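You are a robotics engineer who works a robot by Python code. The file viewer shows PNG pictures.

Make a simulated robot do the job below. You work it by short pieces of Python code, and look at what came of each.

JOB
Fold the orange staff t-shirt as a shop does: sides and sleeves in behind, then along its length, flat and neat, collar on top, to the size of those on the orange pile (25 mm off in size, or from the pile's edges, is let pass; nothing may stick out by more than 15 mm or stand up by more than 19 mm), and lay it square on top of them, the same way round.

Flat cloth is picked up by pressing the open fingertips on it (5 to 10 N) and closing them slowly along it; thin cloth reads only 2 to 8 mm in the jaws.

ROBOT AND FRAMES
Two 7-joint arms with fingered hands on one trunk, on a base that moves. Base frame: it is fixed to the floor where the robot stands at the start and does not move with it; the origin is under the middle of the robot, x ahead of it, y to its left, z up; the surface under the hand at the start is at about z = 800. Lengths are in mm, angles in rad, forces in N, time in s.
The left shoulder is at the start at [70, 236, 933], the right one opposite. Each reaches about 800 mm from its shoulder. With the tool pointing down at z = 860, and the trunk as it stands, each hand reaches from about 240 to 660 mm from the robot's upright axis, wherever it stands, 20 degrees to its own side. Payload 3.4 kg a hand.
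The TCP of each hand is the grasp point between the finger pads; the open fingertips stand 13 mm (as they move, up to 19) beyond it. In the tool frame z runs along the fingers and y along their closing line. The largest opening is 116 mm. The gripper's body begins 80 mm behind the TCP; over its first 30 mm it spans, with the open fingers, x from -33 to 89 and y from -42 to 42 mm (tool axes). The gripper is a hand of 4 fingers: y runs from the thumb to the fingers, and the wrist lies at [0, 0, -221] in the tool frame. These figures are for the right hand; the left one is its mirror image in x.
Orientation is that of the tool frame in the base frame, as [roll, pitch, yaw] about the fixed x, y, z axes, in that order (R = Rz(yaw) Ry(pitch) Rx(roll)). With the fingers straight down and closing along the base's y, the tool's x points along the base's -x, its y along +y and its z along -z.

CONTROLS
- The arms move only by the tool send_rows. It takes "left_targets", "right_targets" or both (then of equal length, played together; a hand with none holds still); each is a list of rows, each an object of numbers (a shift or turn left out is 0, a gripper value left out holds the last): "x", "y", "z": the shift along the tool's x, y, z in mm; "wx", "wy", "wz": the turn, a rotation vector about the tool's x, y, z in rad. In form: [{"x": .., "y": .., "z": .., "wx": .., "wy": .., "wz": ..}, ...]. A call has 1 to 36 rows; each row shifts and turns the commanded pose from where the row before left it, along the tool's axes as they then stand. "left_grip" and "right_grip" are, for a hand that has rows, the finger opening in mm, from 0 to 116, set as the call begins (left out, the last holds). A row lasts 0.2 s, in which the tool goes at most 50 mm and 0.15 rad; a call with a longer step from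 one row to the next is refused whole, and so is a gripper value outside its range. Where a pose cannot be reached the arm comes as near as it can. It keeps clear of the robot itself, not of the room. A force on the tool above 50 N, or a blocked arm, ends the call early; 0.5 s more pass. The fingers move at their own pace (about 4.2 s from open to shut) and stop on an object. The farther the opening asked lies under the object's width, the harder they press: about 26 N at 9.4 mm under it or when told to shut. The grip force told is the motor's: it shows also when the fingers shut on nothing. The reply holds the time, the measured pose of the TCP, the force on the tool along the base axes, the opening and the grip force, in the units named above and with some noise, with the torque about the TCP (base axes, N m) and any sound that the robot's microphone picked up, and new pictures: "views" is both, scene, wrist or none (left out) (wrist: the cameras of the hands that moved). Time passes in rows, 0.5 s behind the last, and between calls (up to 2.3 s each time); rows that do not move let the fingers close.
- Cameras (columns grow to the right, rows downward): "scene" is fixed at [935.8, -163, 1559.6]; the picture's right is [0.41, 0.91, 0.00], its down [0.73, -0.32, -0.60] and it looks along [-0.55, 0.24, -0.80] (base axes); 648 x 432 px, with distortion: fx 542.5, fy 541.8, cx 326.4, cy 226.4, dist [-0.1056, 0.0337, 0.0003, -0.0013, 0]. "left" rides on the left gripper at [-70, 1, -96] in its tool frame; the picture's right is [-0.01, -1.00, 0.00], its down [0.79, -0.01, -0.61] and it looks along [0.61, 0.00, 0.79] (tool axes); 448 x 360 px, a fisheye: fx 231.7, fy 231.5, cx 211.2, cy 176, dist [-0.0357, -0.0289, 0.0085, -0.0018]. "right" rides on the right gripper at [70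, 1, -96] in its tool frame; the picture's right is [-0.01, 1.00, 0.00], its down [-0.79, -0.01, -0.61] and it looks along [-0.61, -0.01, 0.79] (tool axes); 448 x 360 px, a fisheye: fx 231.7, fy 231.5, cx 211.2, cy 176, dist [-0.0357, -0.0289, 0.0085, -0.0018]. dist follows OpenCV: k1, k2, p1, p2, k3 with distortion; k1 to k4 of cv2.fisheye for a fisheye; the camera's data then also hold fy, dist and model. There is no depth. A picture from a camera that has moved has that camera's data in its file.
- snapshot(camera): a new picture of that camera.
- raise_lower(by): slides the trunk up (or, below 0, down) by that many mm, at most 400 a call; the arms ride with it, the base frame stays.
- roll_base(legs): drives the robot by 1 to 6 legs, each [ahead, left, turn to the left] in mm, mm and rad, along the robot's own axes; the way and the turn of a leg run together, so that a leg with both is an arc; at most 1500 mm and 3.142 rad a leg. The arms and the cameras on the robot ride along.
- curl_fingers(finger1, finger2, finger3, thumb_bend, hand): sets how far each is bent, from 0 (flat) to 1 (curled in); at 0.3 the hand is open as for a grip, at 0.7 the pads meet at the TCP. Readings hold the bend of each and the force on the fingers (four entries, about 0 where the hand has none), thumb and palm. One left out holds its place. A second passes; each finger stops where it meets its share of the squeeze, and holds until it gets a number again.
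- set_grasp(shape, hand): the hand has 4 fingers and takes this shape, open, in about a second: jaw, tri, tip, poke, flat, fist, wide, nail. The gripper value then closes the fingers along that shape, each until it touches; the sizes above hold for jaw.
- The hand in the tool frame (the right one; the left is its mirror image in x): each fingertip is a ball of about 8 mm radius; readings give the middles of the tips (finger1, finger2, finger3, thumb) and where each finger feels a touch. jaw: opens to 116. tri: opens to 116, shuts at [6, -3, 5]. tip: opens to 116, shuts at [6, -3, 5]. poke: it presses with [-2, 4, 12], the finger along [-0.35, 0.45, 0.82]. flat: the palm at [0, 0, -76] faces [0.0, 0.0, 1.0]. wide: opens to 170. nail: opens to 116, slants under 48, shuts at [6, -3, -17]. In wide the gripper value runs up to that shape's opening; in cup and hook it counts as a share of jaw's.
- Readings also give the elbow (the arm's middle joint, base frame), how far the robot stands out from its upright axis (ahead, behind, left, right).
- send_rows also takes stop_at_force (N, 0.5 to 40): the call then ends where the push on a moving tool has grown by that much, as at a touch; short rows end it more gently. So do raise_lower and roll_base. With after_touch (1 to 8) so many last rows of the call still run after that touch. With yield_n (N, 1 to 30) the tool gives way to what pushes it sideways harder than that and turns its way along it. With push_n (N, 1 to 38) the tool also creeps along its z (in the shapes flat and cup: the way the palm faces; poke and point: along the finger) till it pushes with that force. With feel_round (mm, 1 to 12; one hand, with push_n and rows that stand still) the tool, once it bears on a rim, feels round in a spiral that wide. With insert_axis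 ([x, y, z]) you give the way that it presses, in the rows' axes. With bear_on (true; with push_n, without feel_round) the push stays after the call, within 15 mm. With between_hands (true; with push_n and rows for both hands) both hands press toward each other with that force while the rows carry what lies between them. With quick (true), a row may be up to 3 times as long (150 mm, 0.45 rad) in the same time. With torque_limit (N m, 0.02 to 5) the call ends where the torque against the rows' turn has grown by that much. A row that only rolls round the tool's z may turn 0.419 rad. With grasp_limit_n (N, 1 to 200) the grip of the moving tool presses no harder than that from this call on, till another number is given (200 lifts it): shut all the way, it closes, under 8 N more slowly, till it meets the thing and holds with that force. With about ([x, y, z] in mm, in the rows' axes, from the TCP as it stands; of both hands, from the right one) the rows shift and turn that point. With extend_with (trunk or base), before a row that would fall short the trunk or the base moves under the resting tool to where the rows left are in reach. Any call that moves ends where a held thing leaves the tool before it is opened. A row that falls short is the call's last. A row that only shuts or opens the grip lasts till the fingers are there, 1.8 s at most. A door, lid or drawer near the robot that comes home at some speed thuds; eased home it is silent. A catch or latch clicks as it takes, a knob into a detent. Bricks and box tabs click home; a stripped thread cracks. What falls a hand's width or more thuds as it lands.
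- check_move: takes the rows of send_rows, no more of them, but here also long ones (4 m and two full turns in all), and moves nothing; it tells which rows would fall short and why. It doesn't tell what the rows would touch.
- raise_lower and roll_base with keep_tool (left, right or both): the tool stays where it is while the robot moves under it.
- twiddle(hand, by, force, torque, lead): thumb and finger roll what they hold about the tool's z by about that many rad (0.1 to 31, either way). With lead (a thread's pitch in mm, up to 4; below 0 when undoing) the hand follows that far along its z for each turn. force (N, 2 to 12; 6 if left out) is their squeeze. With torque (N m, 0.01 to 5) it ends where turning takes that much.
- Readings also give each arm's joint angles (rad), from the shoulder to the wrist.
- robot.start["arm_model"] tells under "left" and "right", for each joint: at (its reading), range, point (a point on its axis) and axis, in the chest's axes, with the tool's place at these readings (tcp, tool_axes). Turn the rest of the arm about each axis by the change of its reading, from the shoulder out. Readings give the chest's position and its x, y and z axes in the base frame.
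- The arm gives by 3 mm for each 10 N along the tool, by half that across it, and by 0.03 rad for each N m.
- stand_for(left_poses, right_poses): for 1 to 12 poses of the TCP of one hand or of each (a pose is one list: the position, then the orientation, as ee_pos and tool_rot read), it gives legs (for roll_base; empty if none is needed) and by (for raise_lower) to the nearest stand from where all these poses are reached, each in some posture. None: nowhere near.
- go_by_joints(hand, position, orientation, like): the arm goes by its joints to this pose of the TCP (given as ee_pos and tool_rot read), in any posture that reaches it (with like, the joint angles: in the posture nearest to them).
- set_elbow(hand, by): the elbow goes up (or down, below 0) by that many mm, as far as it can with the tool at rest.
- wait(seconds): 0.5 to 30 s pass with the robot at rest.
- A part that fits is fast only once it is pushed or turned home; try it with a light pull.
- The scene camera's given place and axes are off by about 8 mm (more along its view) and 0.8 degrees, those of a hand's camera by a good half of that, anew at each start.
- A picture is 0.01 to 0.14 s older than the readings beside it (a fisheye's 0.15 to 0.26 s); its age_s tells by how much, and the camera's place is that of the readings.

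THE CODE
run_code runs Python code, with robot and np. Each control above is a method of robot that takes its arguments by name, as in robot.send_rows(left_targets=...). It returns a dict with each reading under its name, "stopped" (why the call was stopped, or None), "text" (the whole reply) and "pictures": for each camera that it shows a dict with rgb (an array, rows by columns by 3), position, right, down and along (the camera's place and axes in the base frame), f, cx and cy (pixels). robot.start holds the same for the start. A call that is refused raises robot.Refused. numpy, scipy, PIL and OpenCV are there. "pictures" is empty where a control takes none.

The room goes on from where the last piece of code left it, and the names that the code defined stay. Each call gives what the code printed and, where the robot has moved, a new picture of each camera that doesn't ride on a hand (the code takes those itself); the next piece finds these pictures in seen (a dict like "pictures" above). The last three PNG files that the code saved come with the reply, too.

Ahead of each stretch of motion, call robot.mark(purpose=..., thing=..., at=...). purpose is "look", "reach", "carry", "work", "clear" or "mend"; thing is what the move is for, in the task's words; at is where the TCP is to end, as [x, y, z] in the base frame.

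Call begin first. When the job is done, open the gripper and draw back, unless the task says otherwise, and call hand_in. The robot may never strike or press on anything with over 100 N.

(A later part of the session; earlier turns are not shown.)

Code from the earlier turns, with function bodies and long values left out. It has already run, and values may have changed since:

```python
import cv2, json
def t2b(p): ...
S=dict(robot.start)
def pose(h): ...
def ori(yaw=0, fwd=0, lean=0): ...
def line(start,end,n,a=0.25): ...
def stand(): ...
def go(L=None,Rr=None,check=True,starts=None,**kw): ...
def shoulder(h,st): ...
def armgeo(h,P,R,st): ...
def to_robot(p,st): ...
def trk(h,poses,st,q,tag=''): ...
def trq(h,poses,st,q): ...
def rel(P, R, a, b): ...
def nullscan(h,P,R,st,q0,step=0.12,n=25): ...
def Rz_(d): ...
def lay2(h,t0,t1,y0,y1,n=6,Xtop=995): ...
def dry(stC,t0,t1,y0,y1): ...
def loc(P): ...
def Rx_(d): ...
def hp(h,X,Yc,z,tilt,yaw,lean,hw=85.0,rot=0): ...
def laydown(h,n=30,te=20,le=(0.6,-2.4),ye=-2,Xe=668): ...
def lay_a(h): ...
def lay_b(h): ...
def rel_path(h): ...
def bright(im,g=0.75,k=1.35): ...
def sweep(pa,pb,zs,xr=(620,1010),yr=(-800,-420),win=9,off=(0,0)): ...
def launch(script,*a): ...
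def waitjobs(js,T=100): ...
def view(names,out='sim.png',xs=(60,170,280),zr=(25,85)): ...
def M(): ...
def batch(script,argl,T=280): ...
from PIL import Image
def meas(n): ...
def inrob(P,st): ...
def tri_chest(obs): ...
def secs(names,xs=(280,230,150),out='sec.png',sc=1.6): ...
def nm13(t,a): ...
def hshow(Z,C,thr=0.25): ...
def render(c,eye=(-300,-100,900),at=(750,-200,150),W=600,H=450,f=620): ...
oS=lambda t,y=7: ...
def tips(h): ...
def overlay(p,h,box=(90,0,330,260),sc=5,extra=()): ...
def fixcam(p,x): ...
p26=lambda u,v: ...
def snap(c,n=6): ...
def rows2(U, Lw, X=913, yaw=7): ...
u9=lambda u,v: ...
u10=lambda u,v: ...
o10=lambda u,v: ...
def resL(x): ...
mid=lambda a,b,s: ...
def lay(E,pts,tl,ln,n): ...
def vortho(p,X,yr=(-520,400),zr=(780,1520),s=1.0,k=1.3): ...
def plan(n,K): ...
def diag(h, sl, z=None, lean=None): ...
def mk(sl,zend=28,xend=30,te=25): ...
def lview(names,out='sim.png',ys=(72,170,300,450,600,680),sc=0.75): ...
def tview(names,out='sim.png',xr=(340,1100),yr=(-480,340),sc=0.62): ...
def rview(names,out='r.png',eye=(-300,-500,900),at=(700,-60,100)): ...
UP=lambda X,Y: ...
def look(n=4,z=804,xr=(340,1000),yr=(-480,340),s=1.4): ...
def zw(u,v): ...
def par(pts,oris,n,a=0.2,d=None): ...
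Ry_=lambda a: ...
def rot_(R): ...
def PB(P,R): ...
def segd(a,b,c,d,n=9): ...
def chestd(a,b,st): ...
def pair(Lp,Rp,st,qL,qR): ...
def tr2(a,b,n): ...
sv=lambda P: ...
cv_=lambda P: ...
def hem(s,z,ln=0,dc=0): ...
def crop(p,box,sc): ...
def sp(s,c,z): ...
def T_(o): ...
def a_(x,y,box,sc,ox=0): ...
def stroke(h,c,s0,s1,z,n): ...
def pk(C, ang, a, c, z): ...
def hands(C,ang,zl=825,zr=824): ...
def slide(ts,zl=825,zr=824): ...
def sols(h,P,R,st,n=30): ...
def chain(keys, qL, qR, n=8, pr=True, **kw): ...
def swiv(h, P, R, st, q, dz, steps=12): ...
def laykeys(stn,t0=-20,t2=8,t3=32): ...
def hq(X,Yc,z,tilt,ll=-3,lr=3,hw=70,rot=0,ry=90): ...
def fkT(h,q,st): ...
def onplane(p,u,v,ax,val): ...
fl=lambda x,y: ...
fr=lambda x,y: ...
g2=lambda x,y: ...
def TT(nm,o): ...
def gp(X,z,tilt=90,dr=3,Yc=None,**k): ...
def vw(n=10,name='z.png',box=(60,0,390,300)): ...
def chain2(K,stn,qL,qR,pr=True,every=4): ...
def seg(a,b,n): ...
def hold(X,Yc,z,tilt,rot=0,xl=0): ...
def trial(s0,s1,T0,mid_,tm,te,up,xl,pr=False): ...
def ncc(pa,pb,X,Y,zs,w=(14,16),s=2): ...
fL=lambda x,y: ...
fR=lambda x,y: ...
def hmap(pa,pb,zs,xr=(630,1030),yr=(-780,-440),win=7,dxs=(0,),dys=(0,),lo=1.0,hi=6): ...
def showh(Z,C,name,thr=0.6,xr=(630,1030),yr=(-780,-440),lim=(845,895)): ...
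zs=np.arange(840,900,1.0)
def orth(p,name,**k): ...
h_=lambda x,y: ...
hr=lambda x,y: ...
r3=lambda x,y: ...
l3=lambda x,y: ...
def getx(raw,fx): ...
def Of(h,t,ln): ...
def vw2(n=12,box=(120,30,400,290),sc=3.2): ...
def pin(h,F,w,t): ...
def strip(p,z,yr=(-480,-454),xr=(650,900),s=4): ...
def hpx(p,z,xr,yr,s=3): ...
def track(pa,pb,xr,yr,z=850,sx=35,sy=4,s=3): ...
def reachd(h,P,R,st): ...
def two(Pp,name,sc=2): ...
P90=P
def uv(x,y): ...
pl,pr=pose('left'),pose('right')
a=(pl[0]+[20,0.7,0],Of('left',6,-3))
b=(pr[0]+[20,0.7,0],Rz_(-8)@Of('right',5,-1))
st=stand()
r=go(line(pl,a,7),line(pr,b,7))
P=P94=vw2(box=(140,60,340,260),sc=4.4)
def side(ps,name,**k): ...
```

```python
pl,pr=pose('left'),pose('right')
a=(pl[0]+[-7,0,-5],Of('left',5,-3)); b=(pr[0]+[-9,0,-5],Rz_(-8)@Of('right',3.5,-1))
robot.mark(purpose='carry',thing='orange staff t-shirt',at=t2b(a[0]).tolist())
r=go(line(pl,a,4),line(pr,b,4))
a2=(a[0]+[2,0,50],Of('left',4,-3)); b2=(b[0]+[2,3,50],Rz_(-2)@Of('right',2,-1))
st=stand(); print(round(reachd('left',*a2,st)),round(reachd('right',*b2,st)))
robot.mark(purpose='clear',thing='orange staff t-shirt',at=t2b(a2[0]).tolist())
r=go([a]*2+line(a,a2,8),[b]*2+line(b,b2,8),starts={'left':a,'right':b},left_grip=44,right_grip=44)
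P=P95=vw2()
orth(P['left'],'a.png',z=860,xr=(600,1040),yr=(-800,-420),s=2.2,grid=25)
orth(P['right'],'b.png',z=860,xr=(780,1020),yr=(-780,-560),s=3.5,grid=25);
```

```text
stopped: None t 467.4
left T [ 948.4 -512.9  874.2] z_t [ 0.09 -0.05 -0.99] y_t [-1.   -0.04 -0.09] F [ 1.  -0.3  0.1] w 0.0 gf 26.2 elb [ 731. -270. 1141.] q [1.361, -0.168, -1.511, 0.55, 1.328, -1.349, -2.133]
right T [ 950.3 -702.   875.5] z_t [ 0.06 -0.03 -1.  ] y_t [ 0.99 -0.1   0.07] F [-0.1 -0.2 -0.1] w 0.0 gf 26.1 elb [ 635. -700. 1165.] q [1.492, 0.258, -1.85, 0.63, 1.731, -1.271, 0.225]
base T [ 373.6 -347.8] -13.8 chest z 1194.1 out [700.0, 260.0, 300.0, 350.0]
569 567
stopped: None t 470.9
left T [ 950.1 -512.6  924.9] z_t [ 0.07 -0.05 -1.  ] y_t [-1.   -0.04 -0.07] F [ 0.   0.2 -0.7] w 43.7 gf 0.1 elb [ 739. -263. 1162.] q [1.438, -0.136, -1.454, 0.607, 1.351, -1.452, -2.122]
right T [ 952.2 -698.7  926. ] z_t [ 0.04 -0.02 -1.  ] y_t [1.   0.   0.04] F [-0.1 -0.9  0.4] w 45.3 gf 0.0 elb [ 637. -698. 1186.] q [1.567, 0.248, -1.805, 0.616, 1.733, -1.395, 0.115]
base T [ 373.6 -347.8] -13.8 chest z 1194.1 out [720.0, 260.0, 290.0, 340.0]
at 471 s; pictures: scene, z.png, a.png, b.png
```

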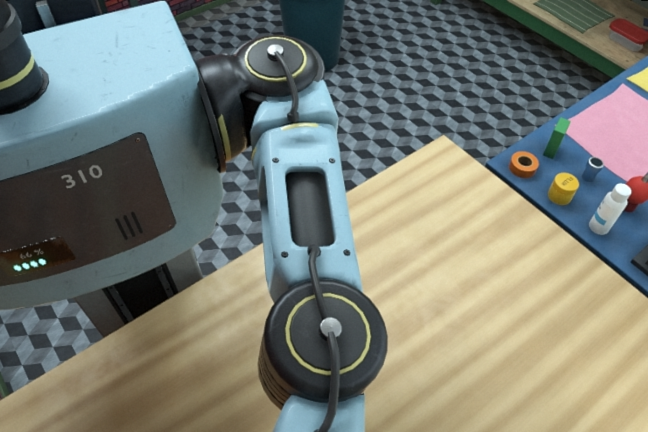

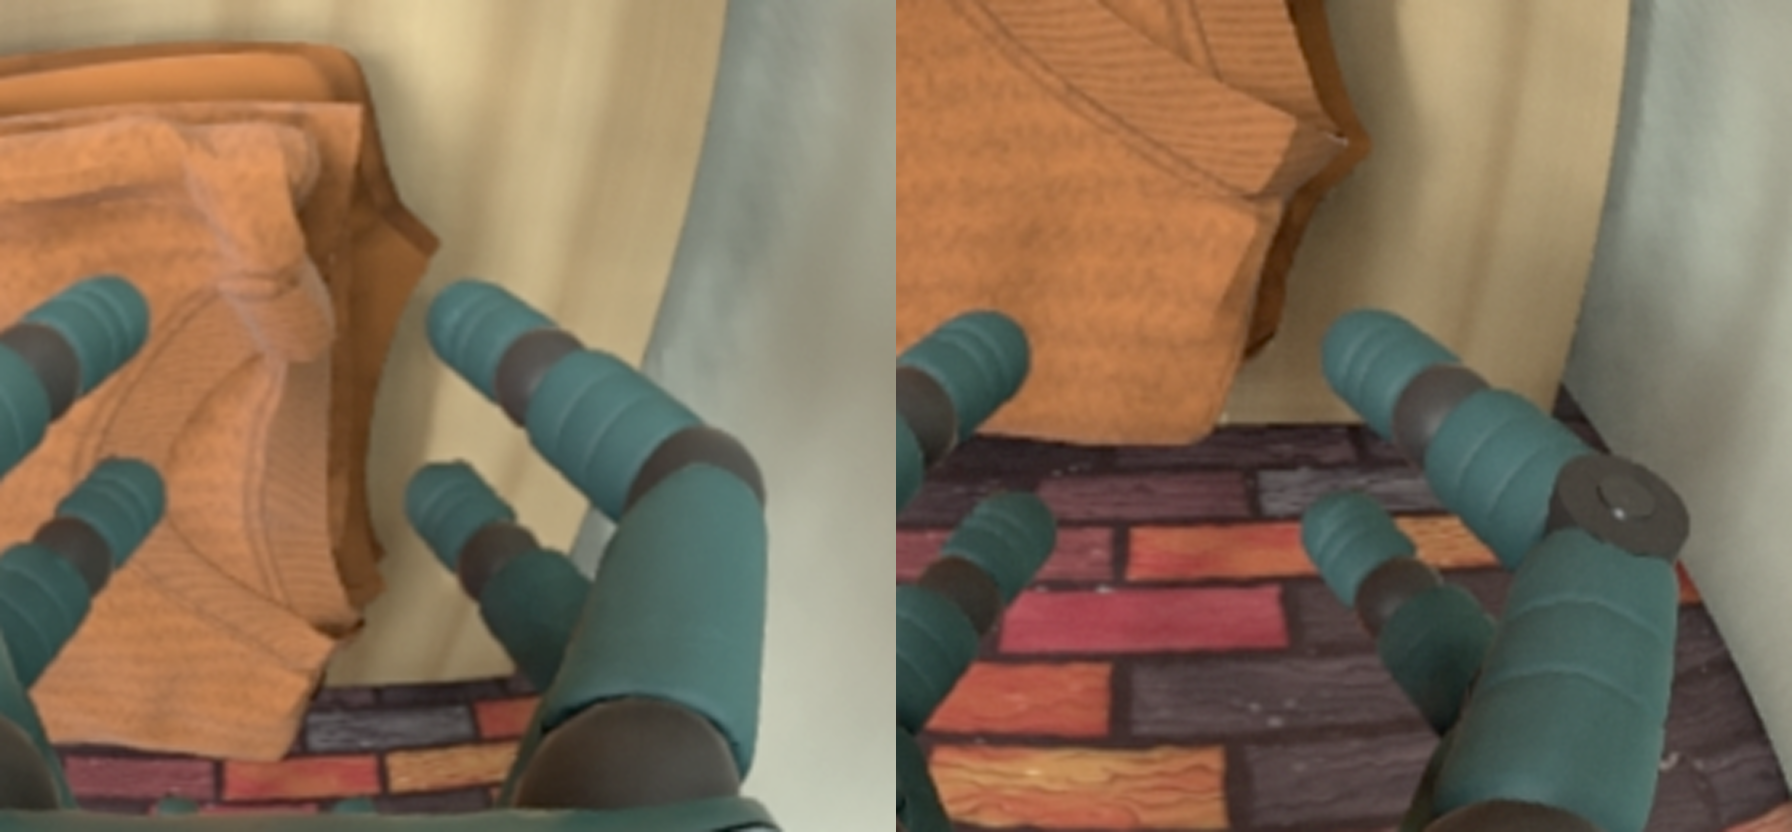

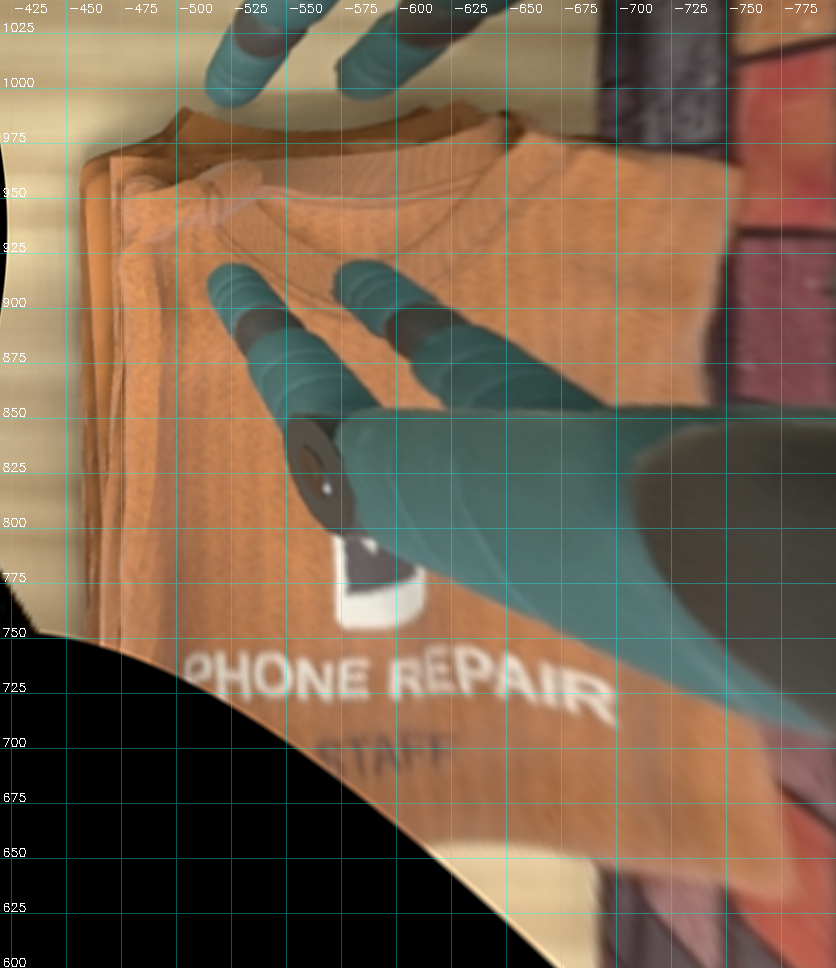

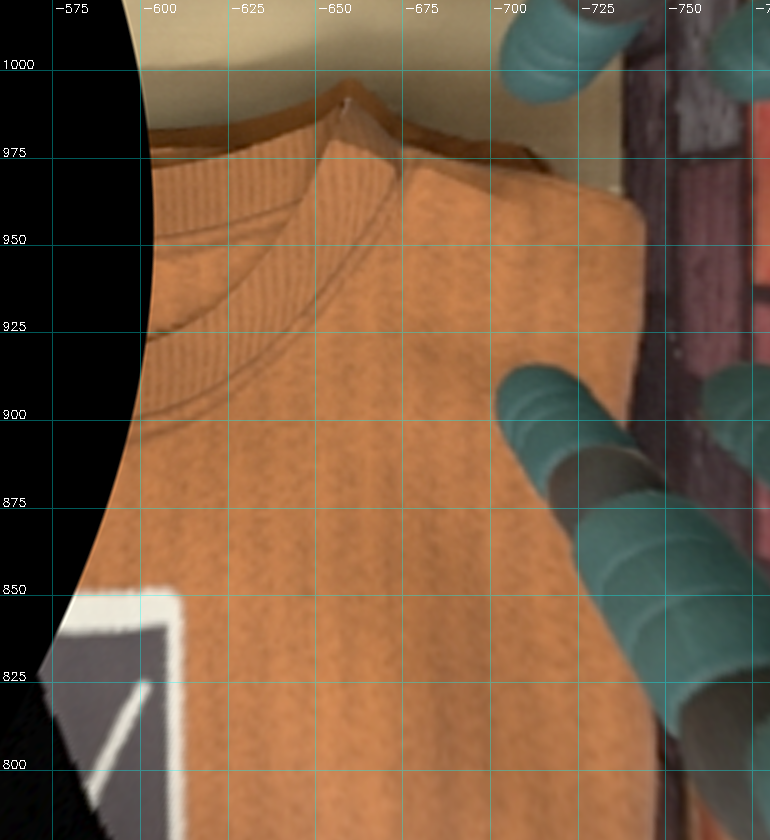

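```python
pL=snap('left',20)
Image.fromarray(np.hstack([crop(pL,(150,45,270,185),8),crop(snap('right',12),(160,40,280,180),8)]).astype(np.uint8)).save('z.png')
m=hmap(P95['left'],P95['right'],zs); print(m[:3]); showh(m[3],m[4],'a.png')
```

```text
(np.float32(0.27001315), 0, 0)
at 471 s; pictures: z.png, a.png
```

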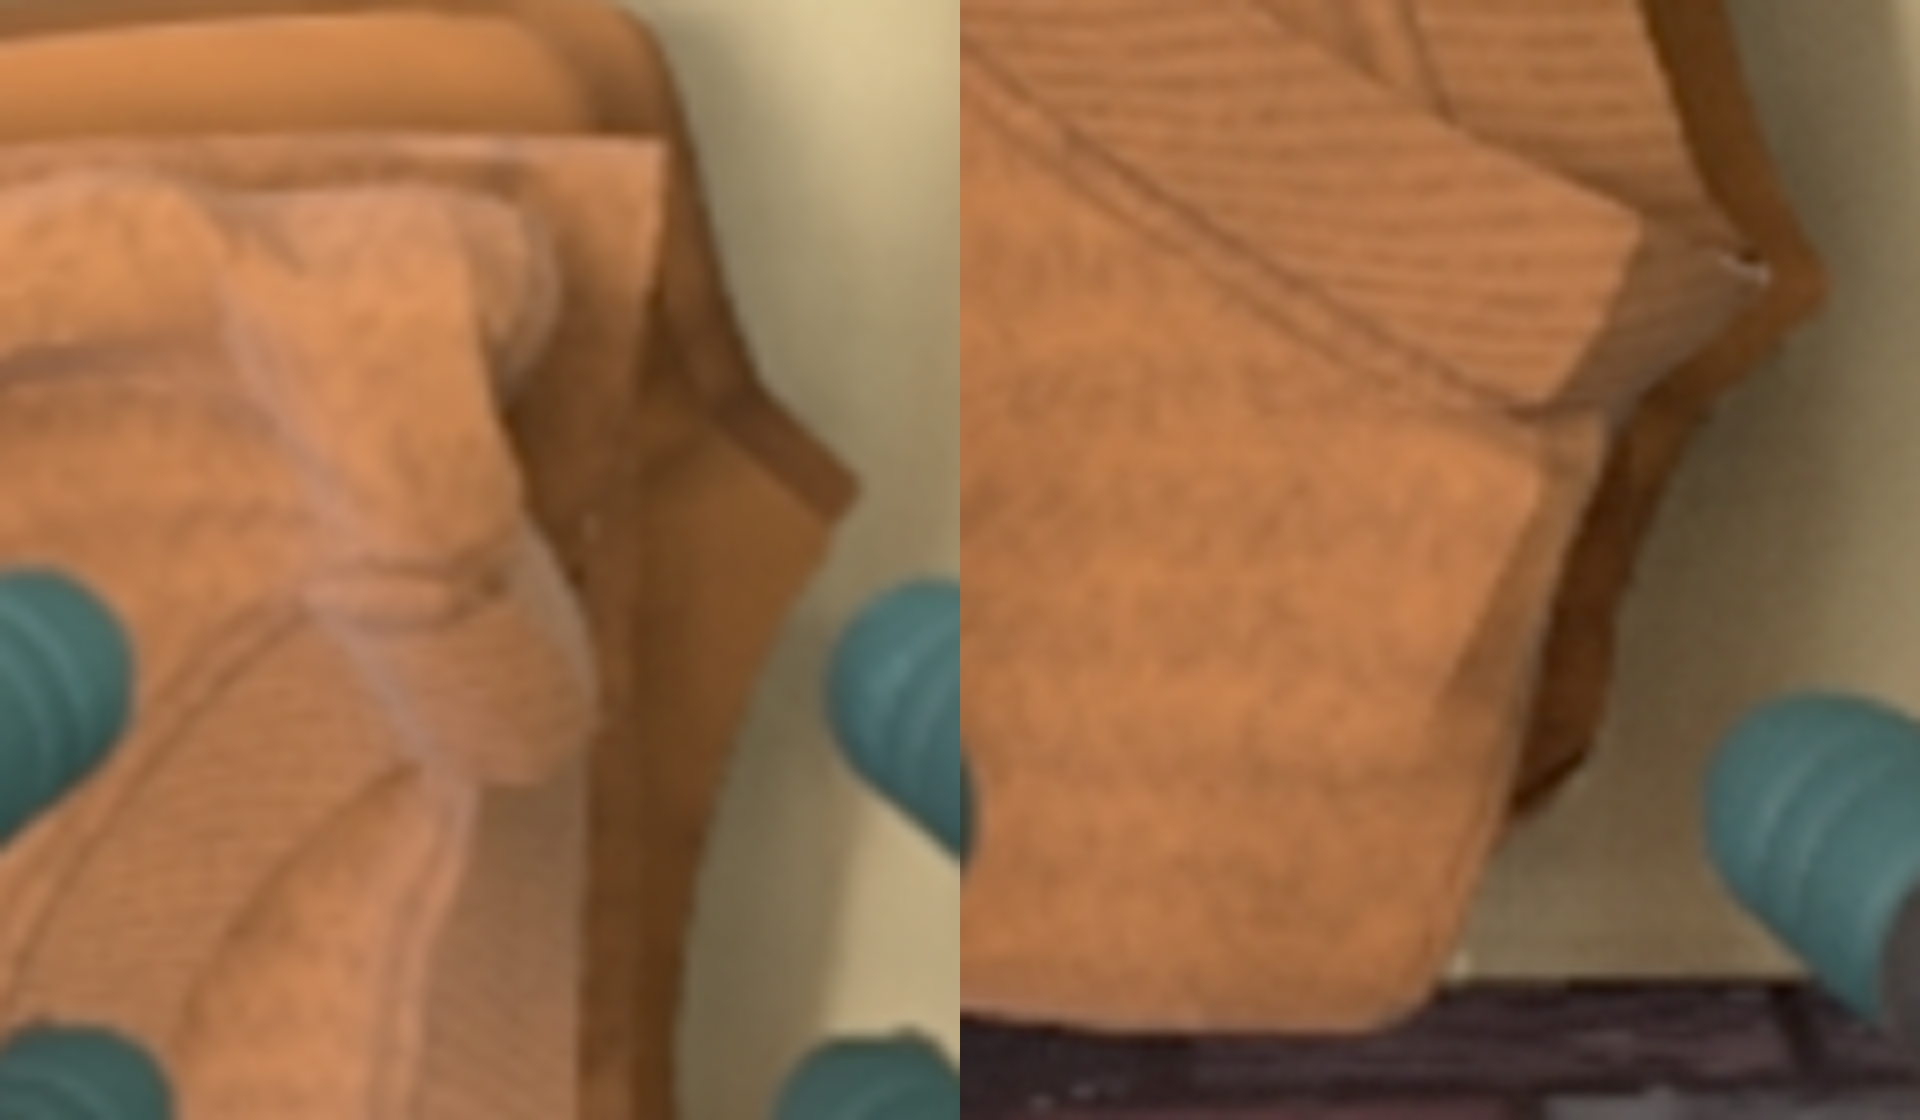

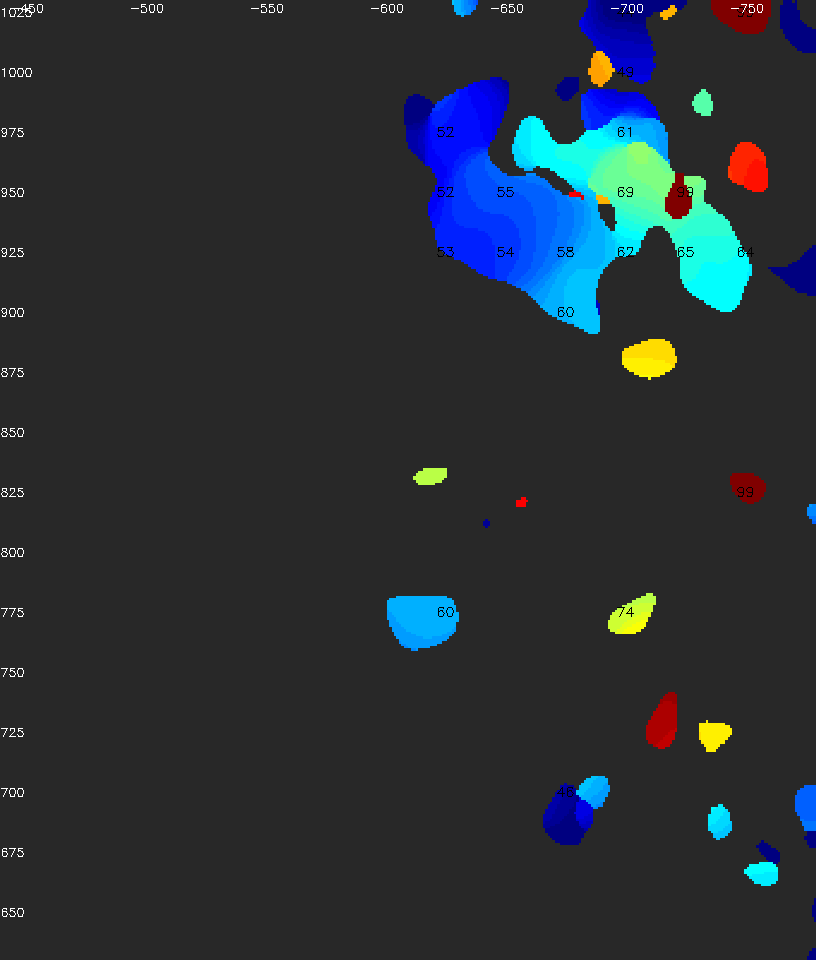

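```python
pL0=pL
pl=pose('left'); a=(np.array([938,-508,895.]),Of('left',1,-3))
robot.mark(purpose='mend',thing='orange staff t-shirt',at=t2b(a[0]).tolist())
r=go(line(pl,a,6),None,left_grip=14)
pL1=snap('left',20)
Image.fromarray(np.hstack([crop(pL0,(150,45,290,195),6.5),crop(pL1,(150,45,290,195),6.5)]).astype(np.uint8)).save('z.png')
print(tips('left').round(1))
```

```text
stopped: None t 472.7
left T [ 937.5 -508.1  894.6] z_t [ 0.02 -0.05 -1.  ] y_t [-1.   -0.04 -0.02] F [ 0.4 -0.4  0.2] w 13.6 gf 0.2 elb [ 736. -261. 1147.] q [1.379, -0.134, -1.447, 0.599, 1.353, -1.442, -2.136]
right T [ 952.1 -698.8  925.9] z_t [ 0.04 -0.02 -1.  ] y_t [1.   0.   0.04] F [-0.5 -0.7  0. ] w 45.3 gf 0.0 elb [ 637. -698. 1186.] q [1.566, 0.248, -1.805, 0.616, 1.733, -1.395, 0.115]
base T [ 373.6 -347.8] -13.8 chest z 1194.1 out [720.0, 260.0, 290.0, 340.0]
[[ 922.6 -489.7  889.1]
 [ 924.  -527.1  890.3]
 [ 953.3 -527.5  891.5]
 [ 952.3 -488.7  888. ]]
at 473 s; pictures: scene, z.png
```

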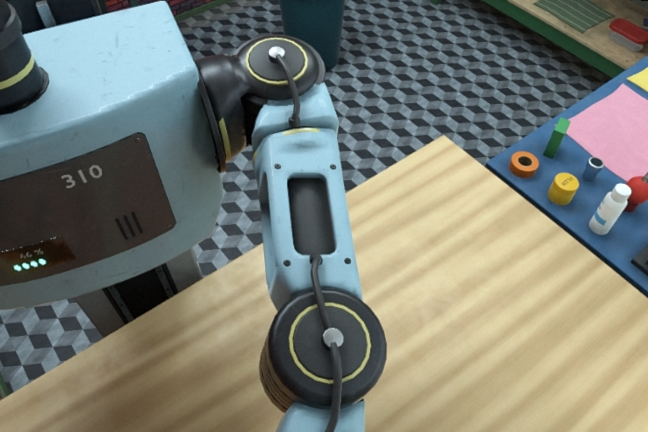

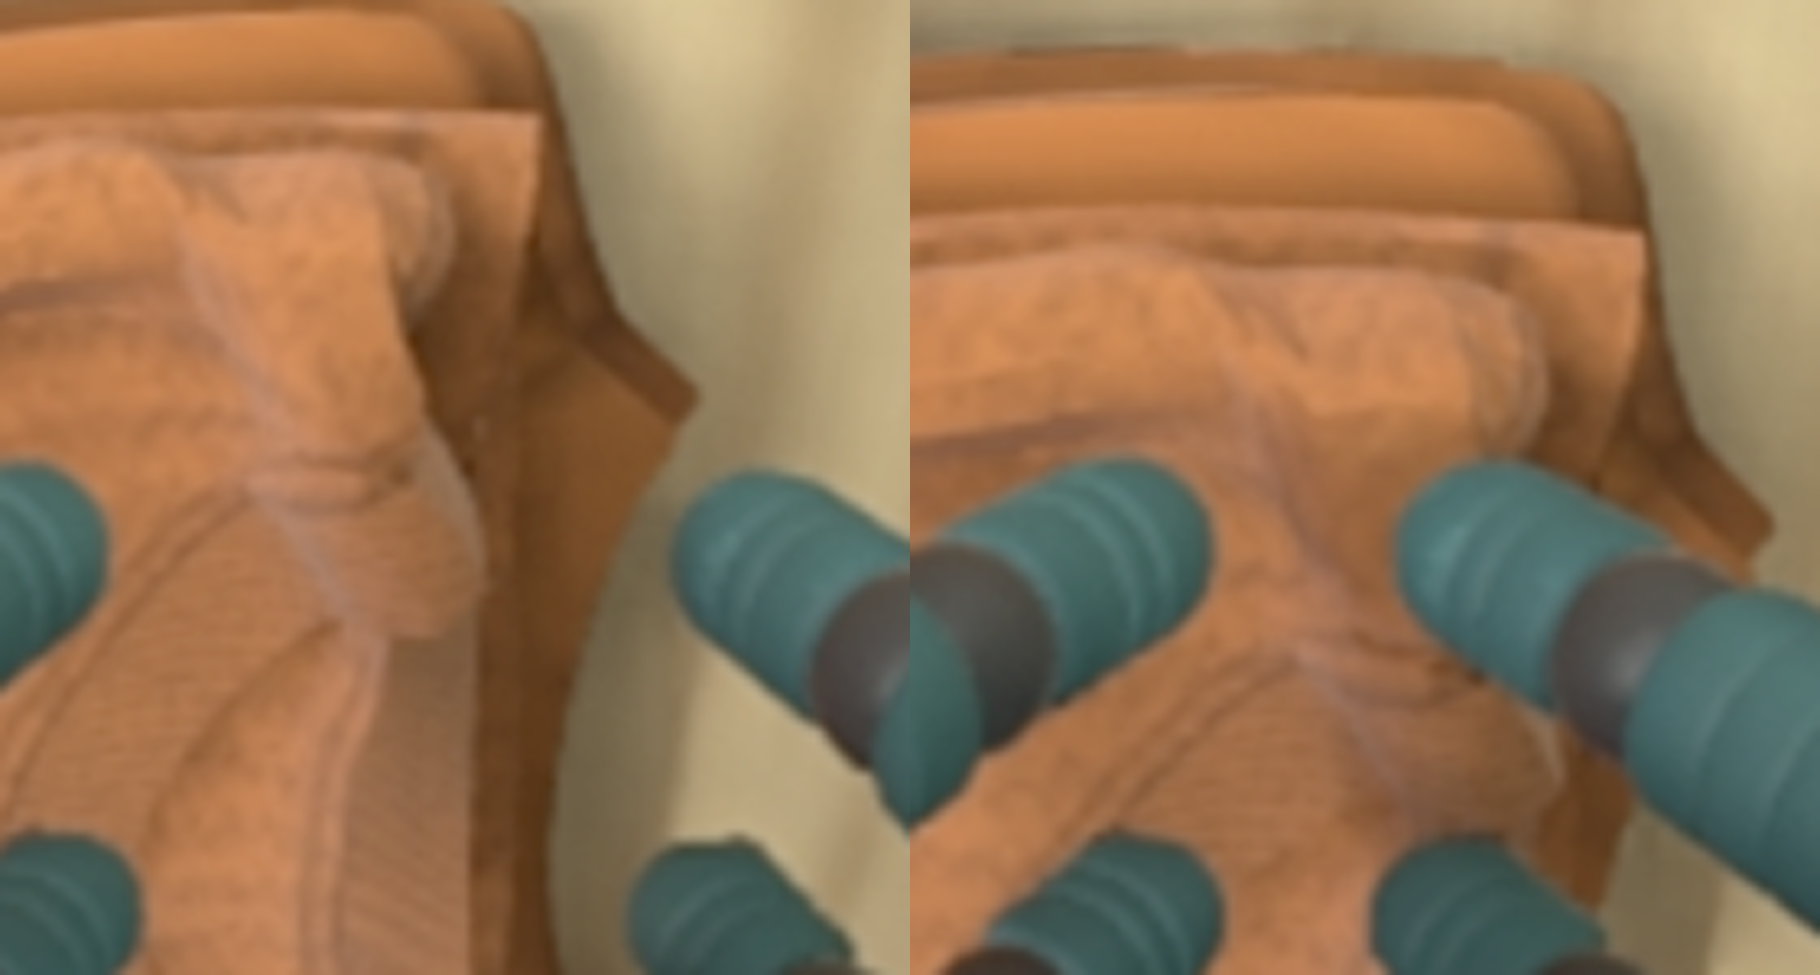

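```python
def uv2(x,y): return (150+(x+.5)/6.5-.5,45+(y+.5)/6.5-.5)
for nm,a_,b_ in[('hem corner',(542,117),(1644-910,235)),('stitch rear',(255,482),(1297-910,655)),('stitch front',(400,470),(1475-910,680)),('band front',(485,560),(1562-910,780)),('wrinkle',(243,218),(1303-910,352)),('corner',(452,235),(1547-910,385))]:
    TT(nm,[(pL0,*uv2(*a_)),(pL1,*uv2(*b_))])
zz=np.arange(842,890,1.5)
m=hmap(pL0,pL1,zz,xr=(860,1010),yr=(-620,-440),win=3.5,lo=0.7,hi=4)
Z,C=m[3],m[4]
im=cv2.applyColorMap(np.clip((Z-845)/40*255,0,255).astype(np.uint8),cv2.COLORMAP_JET)[:,:,::-1].copy(); im[C<0.7]=40
im=cv2.resize(im,None,fx=5,fy=5,interpolation=cv2.INTER_NEAREST)
for X in range(870,1000,10):
    for Y in range(-610,-440,10):
        i,j=1010-X,-440-Y
        if C[i,j]>=.7: cv2.putText(im,str(int(Z[i,j])-800),(j*5-8,i*5+4),0,0.45,(0,0,0),1)
    cv2.putText(im,str(X),(0,(1010-X)*5+4),0,0.4,(255,255,255),1)
for Y in range(-600,-440,20): cv2.putText(im,str(Y),((-440-Y)*5-15,12),0,0.4,(255,255,255),1)
Image.fromarray(np.hstack([im,orth(pL0,None,z=862,xr=(860,1010),yr=(-620,-440),s=5,grid=20)[:750,:900]]).astype(np.uint8)).save('a.png')
```

```text
hem corner [ 971.3 -472.5  847.8] [0.1, 0.1]
stitch rear [ 938.6 -514.2  865.9] [0.2, 0.2]
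stitch front [ 953.1 -502.5  887.1] [0.4, 0.4]
band front [ 962.6 -513.1  886.6] [0.5, 0.5]
wrinkle [ 937.1 -482.   865. ] [0.1, 0.1]
corner [ 959.3 -482.8  867.3] [0.0, 0.0]
at 473 s; pictures: a.png
```

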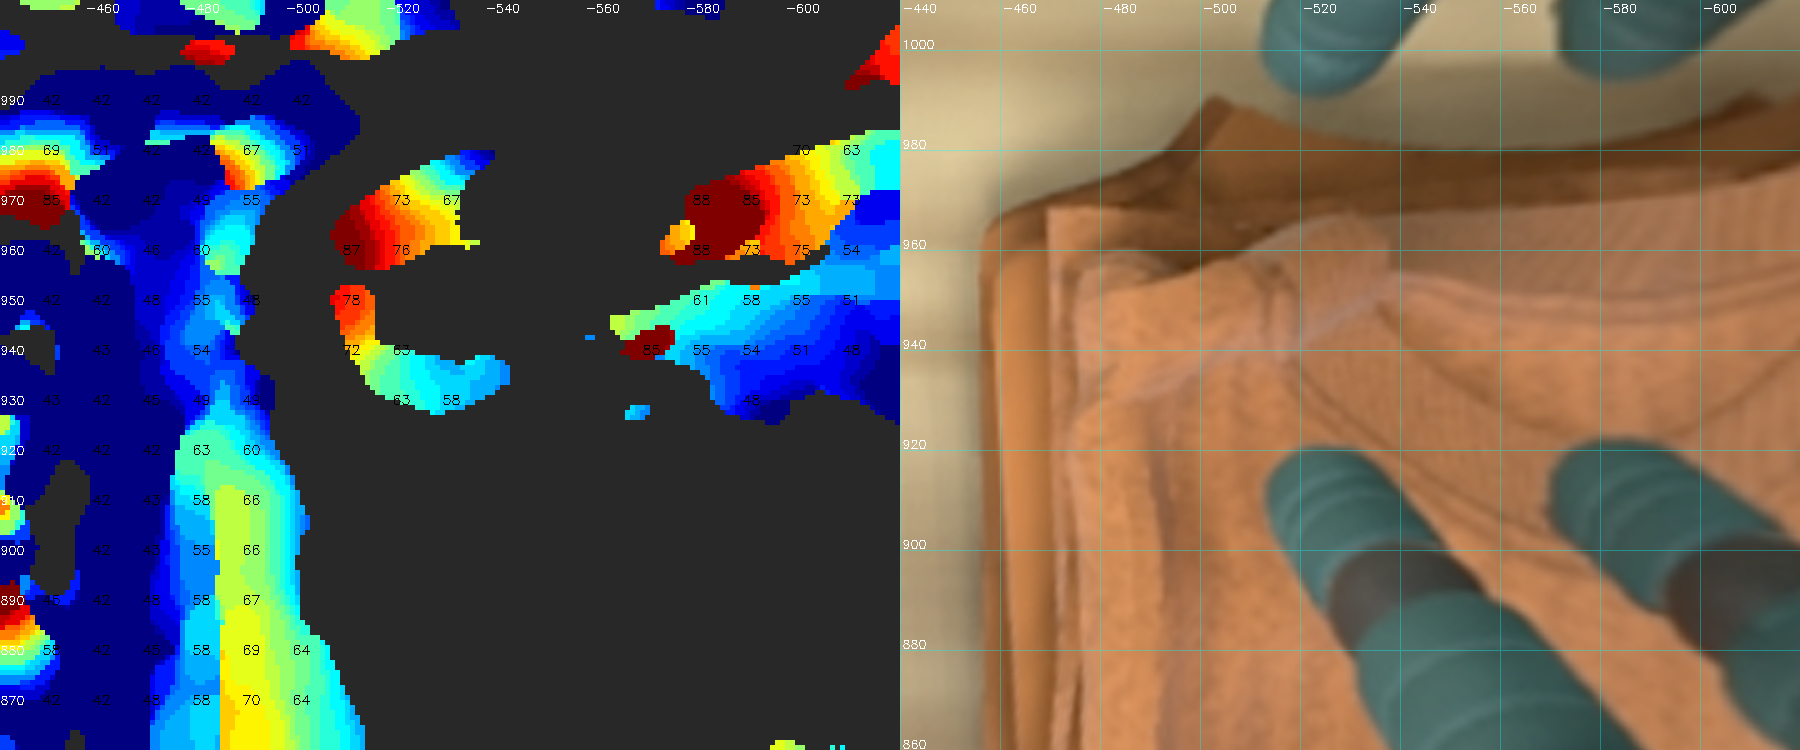

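```python
def OL(t,yaw,ln=-3): return ori(0,t)@ori(0).T@Rx_(ln)@Rz_(yaw)@ori(90)
BL=np.array([[19,15,5],[-19,15,5],[-19,-15,5],[19,-15,5]])
def lowball(R,xy,zb):   # TCP so that the trailing ball's centre is at xy,zb
    B=BL@R.T; k=B[:,0].argmin(); return np.array([xy[0],xy[1],zb])-B[k]
pl=pose('left'); st=stand()
Ra,Rb,Rc=OL(6,-33),OL(10,-33),OL(16,-33)
p1=lowball(Ra,(896,-515),878); p2=lowball(Ra,(905,-515),862); p3=lowball(Rb,(935,-514),859.5); p4=lowball(Rc,(970,-513),859.5)
print(p1.round(),p2.round(),p3.round(),p4.round(),[round(reachd('left',p,R,st)) for p,R in[(p2,Ra),(p3,Rb),(p4,Rc)]])
print((p2+BL@Ra.T).round(),(p4+BL@Rc.T).round())
Lp=par([pl[0],p1,p2,p3,p4],[pl[1],OL(5,-24),Ra,Rb,Rc],24,a=0.12,d=[0,.22,.38,.67,1])
robot.mark(purpose='mend',thing='orange staff t-shirt',at=t2b(p4).tolist())
r=go(Lp,None)
pL2=snap('left',12); Image.fromarray(crop(pL2,(110,30,370,290),4).astype(np.uint8)).save('z.png'); print(tips('left').round(1))
```

```text
[ 918. -507.  885.] [ 927. -507.  869.] [ 957. -506.  868.] [ 991. -505.  870.] [550, 560, 569]
[[ 905. -515.  862.]
 [ 926. -483.  863.]
 [ 951. -499.  866.]
 [ 930. -531.  865.]] [[ 970. -513.  860.]
 [ 990. -481.  864.]
 [1014. -497.  871.]
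 [ 994. -529.  867.]]
stopped: None t 477.8
left T [ 990.9 -504.4  870.8] z_t [ 0.27 -0.05 -0.96] y_t [-0.8   0.54 -0.26] F [-0.7 -0.8  0.1] w 13.9 gf 0.1 elb [ 735. -260. 1139.] q [1.365, -0.127, -1.592, 0.593, 1.237, -1.206, -2.695]
right T [ 952.  -698.6  925.9] z_t [ 0.04 -0.02 -1.  ] y_t [1.   0.   0.04] F [-0.1 -0.8  0.6] w 45.3 gf 0.1 elb [ 637. -698. 1187.] q [1.566, 0.248, -1.805, 0.614, 1.733, -1.395, 0.115]
base T [ 373.6 -347.8] -13.8 chest z 1194.6 out [720.0, 260.0, 290.0, 340.0]
[[ 990.9 -480.7  865. ]
 [ 969.7 -512.7  859.9]
 [ 993.5 -529.3  868.4]
 [1015.  -497.   871.1]]
at 478 s; pictures: scene, z.png
```

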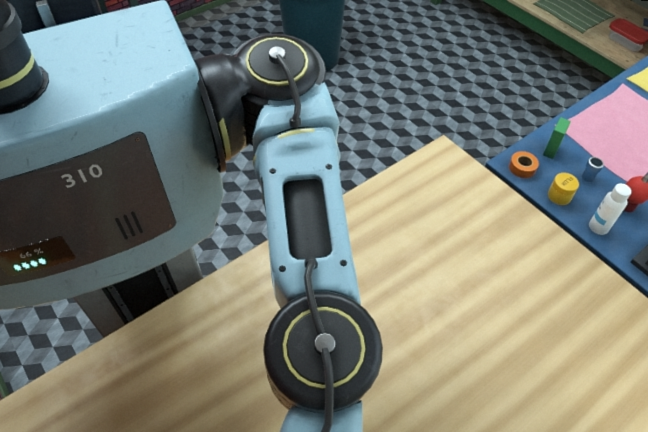

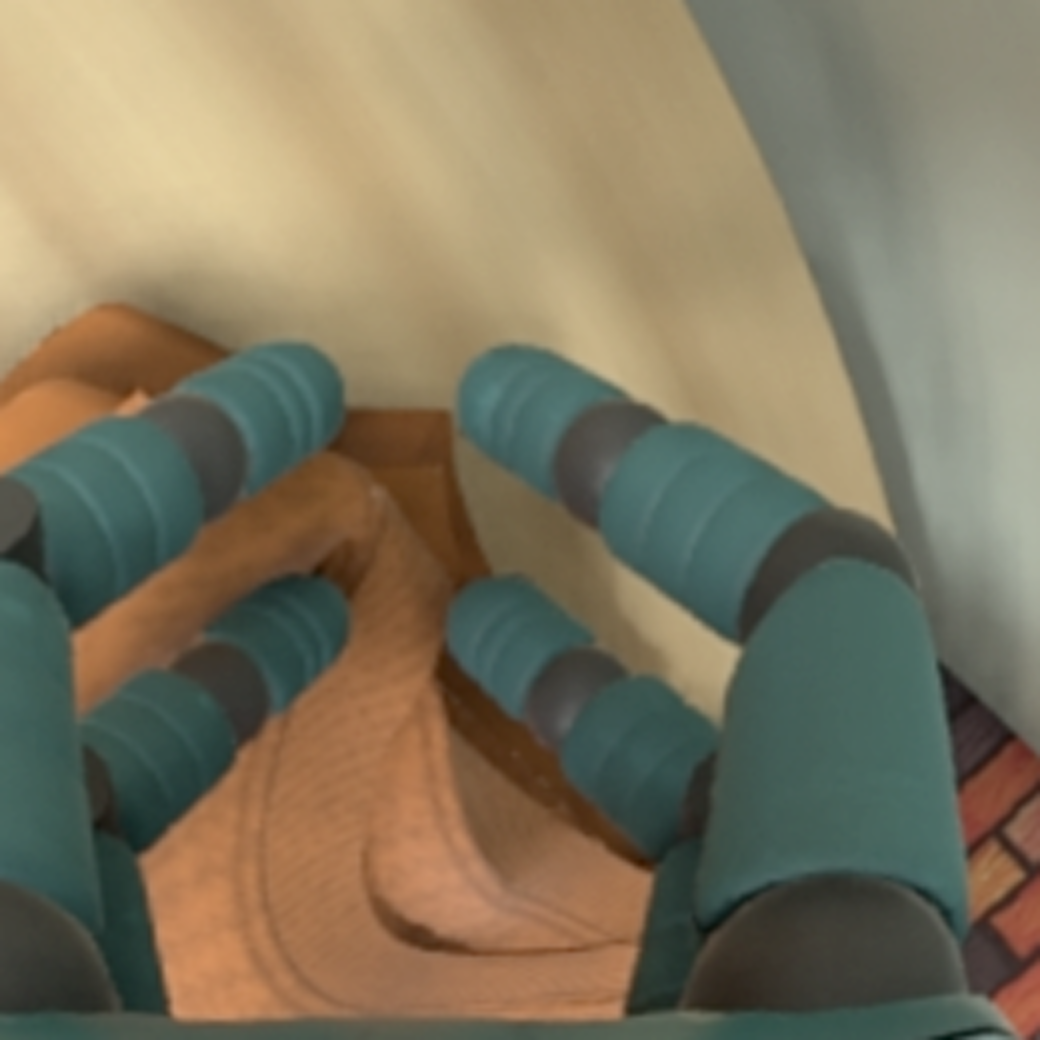

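```python
pl=pose('left'); a=(np.array([985,-506,925.]),OL(14,-33))
robot.mark(purpose='clear',thing='orange staff t-shirt',at=t2b(a[0]).tolist())
r=go(line(pl,a,7),None,left_grip=30)
pL3=snap('left',20); Image.fromarray(crop(pL3,(90,20,330,260),4.5).astype(np.uint8)).save('z.png'); print(tips('left').round(1))
orth(pL3,'a.png',z=860,xr=(800,1040),yr=(-780,-420),s=3.5,grid=25);
pR3=snap('right',12); orth(pR3,'b.png',z=860,xr=(780,1020),yr=(-780,-560),s=3.5,grid=25);
```

```text
stopped: None t 479.8
left T [ 985.3 -506.2  924.7] z_t [ 0.25 -0.05 -0.97] y_t [-0.8   0.54 -0.24] F [ 0.7 -0.1 -0.4] w 29.8 gf 0.1 elb [ 745. -248. 1163.] q [1.45, -0.075, -1.536, 0.71, 1.262, -1.332, -2.665]
right T [ 952.2 -698.6  925.8] z_t [ 0.04 -0.02 -1.  ] y_t [1.   0.   0.04] F [-0.2 -1.1  0.2] w 45.3 gf 0.1 elb [ 637. -698. 1187.] q [1.566, 0.248, -1.805, 0.616, 1.733, -1.395, 0.115]
base T [ 373.6 -347.8] -13.8 chest z 1194.6 out [720.0, 260.0, 290.0, 340.0]
[[ 978.7 -478.8  915.8]
 [ 957.3 -509.9  913.3]
 [ 994.3 -535.2  924.8]
 [1016.3 -502.7  926.9]]
at 480 s; pictures: scene, z.png, a.png, b.png
```

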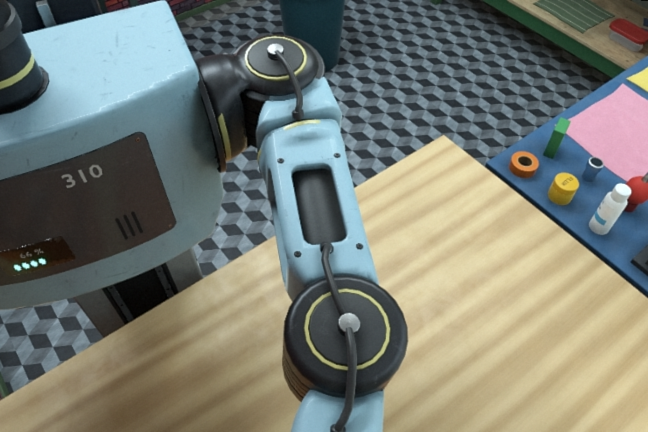

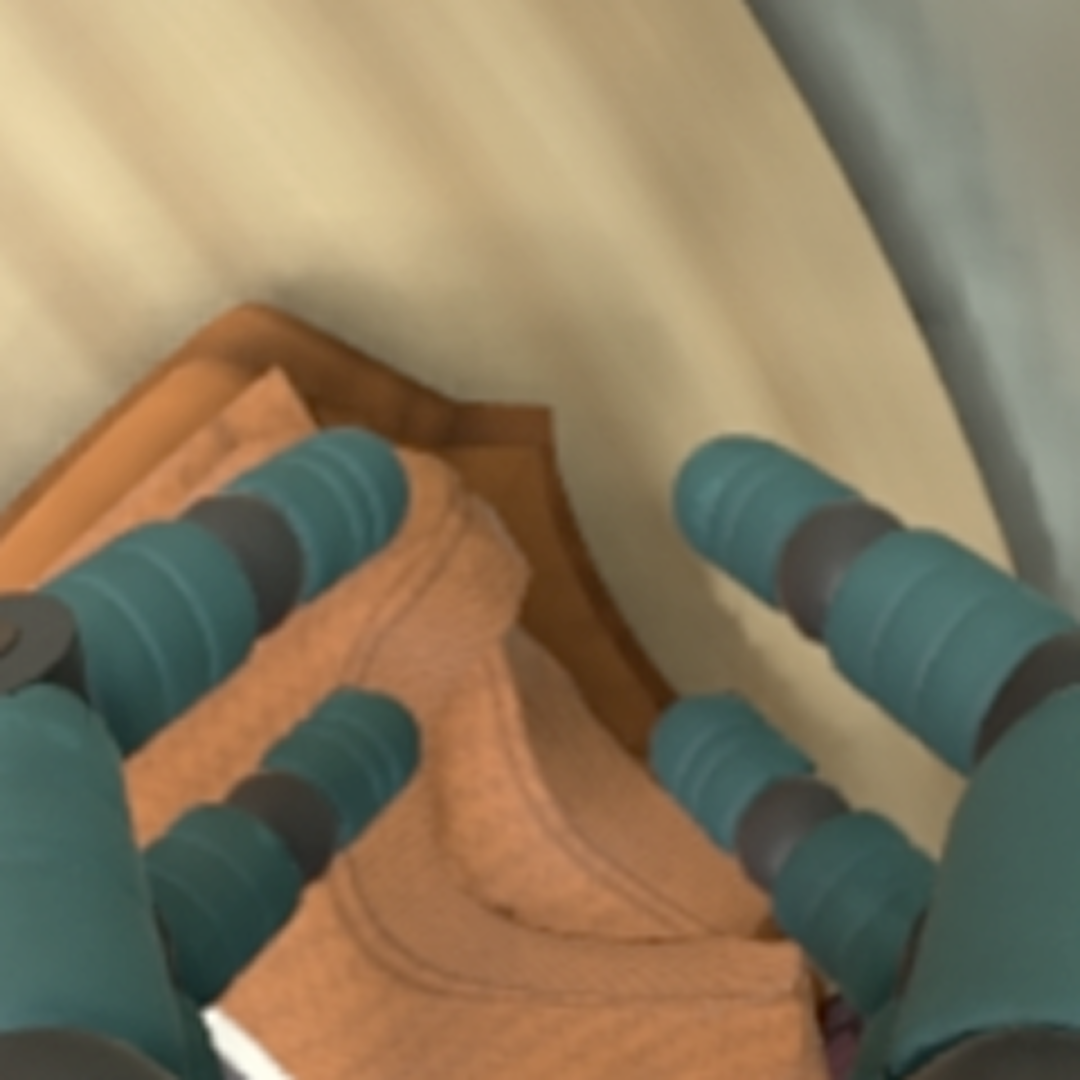

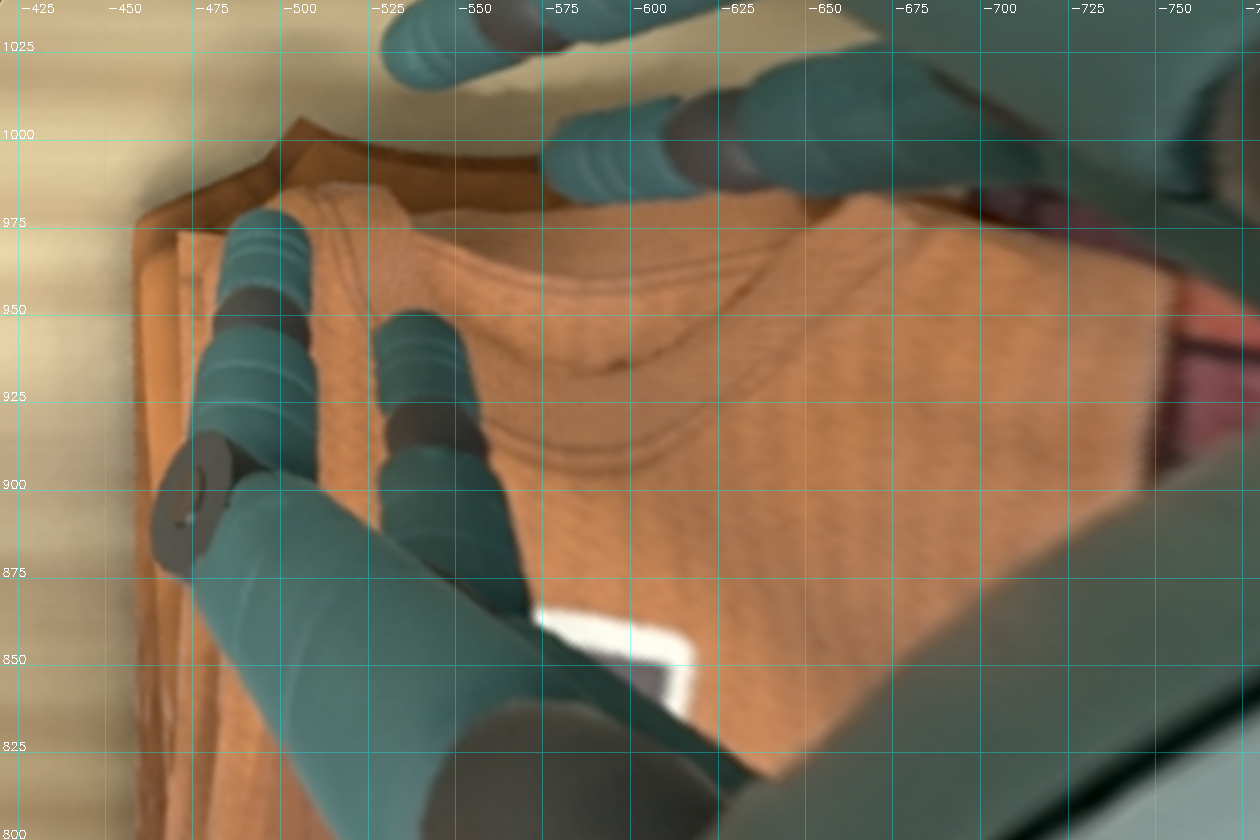

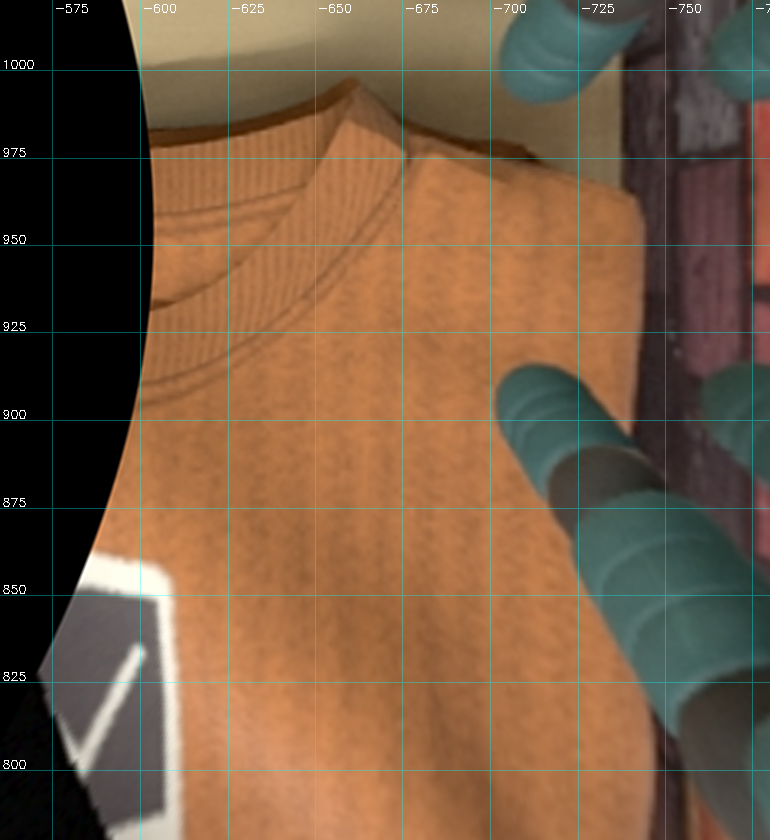

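```python
pl=pose('left'); st=stand()
a=(np.array([900,-500,960.]),Of('left',4,-2)); b=(np.array([810,-505,950.]),Of('left',4,-2))
print(pair(line(pl,a,8)+line(a,b,6),[pose('right')]*14,st,np.array(S['left_joint angles']),np.array(S['right_joint angles']))[2:])
robot.mark(purpose='mend',thing='orange staff t-shirt',at=t2b(b[0]).tolist())
r=go(line(pl,a,8),None,left_grip=60); pL4=snap('left',20)
r=go(line(pose('left'),b,7),None); pL5=snap('left',20)
side([pL4,pL5],'a.png',z=860,xr=(600,1040),yr=(-800,-420),s=2.2,grid=50)
m=hmap(pL4,pL5,zs); showh(m[3],m[4],'b.png')
Image.fromarray(np.hstack([crop(p,(60,20,400,300),2.7) for p in(pL4,pL5)]).astype(np.uint8)).save('z.png')
```

```text
(0, 0, 194, 103, array([ 767., -195., 1154.]), array([ 642., -702., 1186.]))
stopped: None t 482.5
left T [ 900.5 -500.7  960.7] z_t [ 0.07 -0.03 -1.  ] y_t [-1.   -0.04 -0.07] F [ 0.7  0.3 -0.4] w 59.2 gf 0.0 elb [ 759. -214. 1174.] q [1.482, 0.056, -1.466, 1.072, 1.386, -1.566, -1.857]
right T [ 952.2 -698.6  925.9] z_t [ 0.04 -0.02 -1.  ] y_t [1.   0.   0.04] F [-0.2 -0.8  0.1] w 45.3 gf 0.2 elb [ 637. -698. 1187.] q [1.564, 0.246, -1.805, 0.613, 1.733, -1.393, 0.115]
base T [ 373.6 -347.8] -13.8 chest z 1195.4 out [720.0, 260.0, 290.0, 340.0]
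stopped: None t 484.3
left T [ 810.1 -504.9  949.9] z_t [ 0.07 -0.03 -1.  ] y_t [-1.   -0.04 -0.07] F [ 1.   0.1 -0.3] w 59.2 gf 0.0 elb [ 764. -193. 1165.] q [1.459, 0.136, -1.508, 1.475, 1.384, -1.574, -1.531]
right T [ 952.1 -698.5  925.9] z_t [ 0.04 -0.02 -1.  ] y_t [1.   0.   0.04] F [-0.5 -1.  -0.1] w 45.3 gf 0.1 elb [ 638. -697. 1189.] q [1.583, 0.243, -1.855, 0.614, 1.782, -1.382, 0.112]
base T [ 373.6 -347.8] -13.8 chest z 1193.2 out [720.0, 260.0, 300.0, 340.0]
at 484 s; pictures: scene, a.png, b.png, z.png
```

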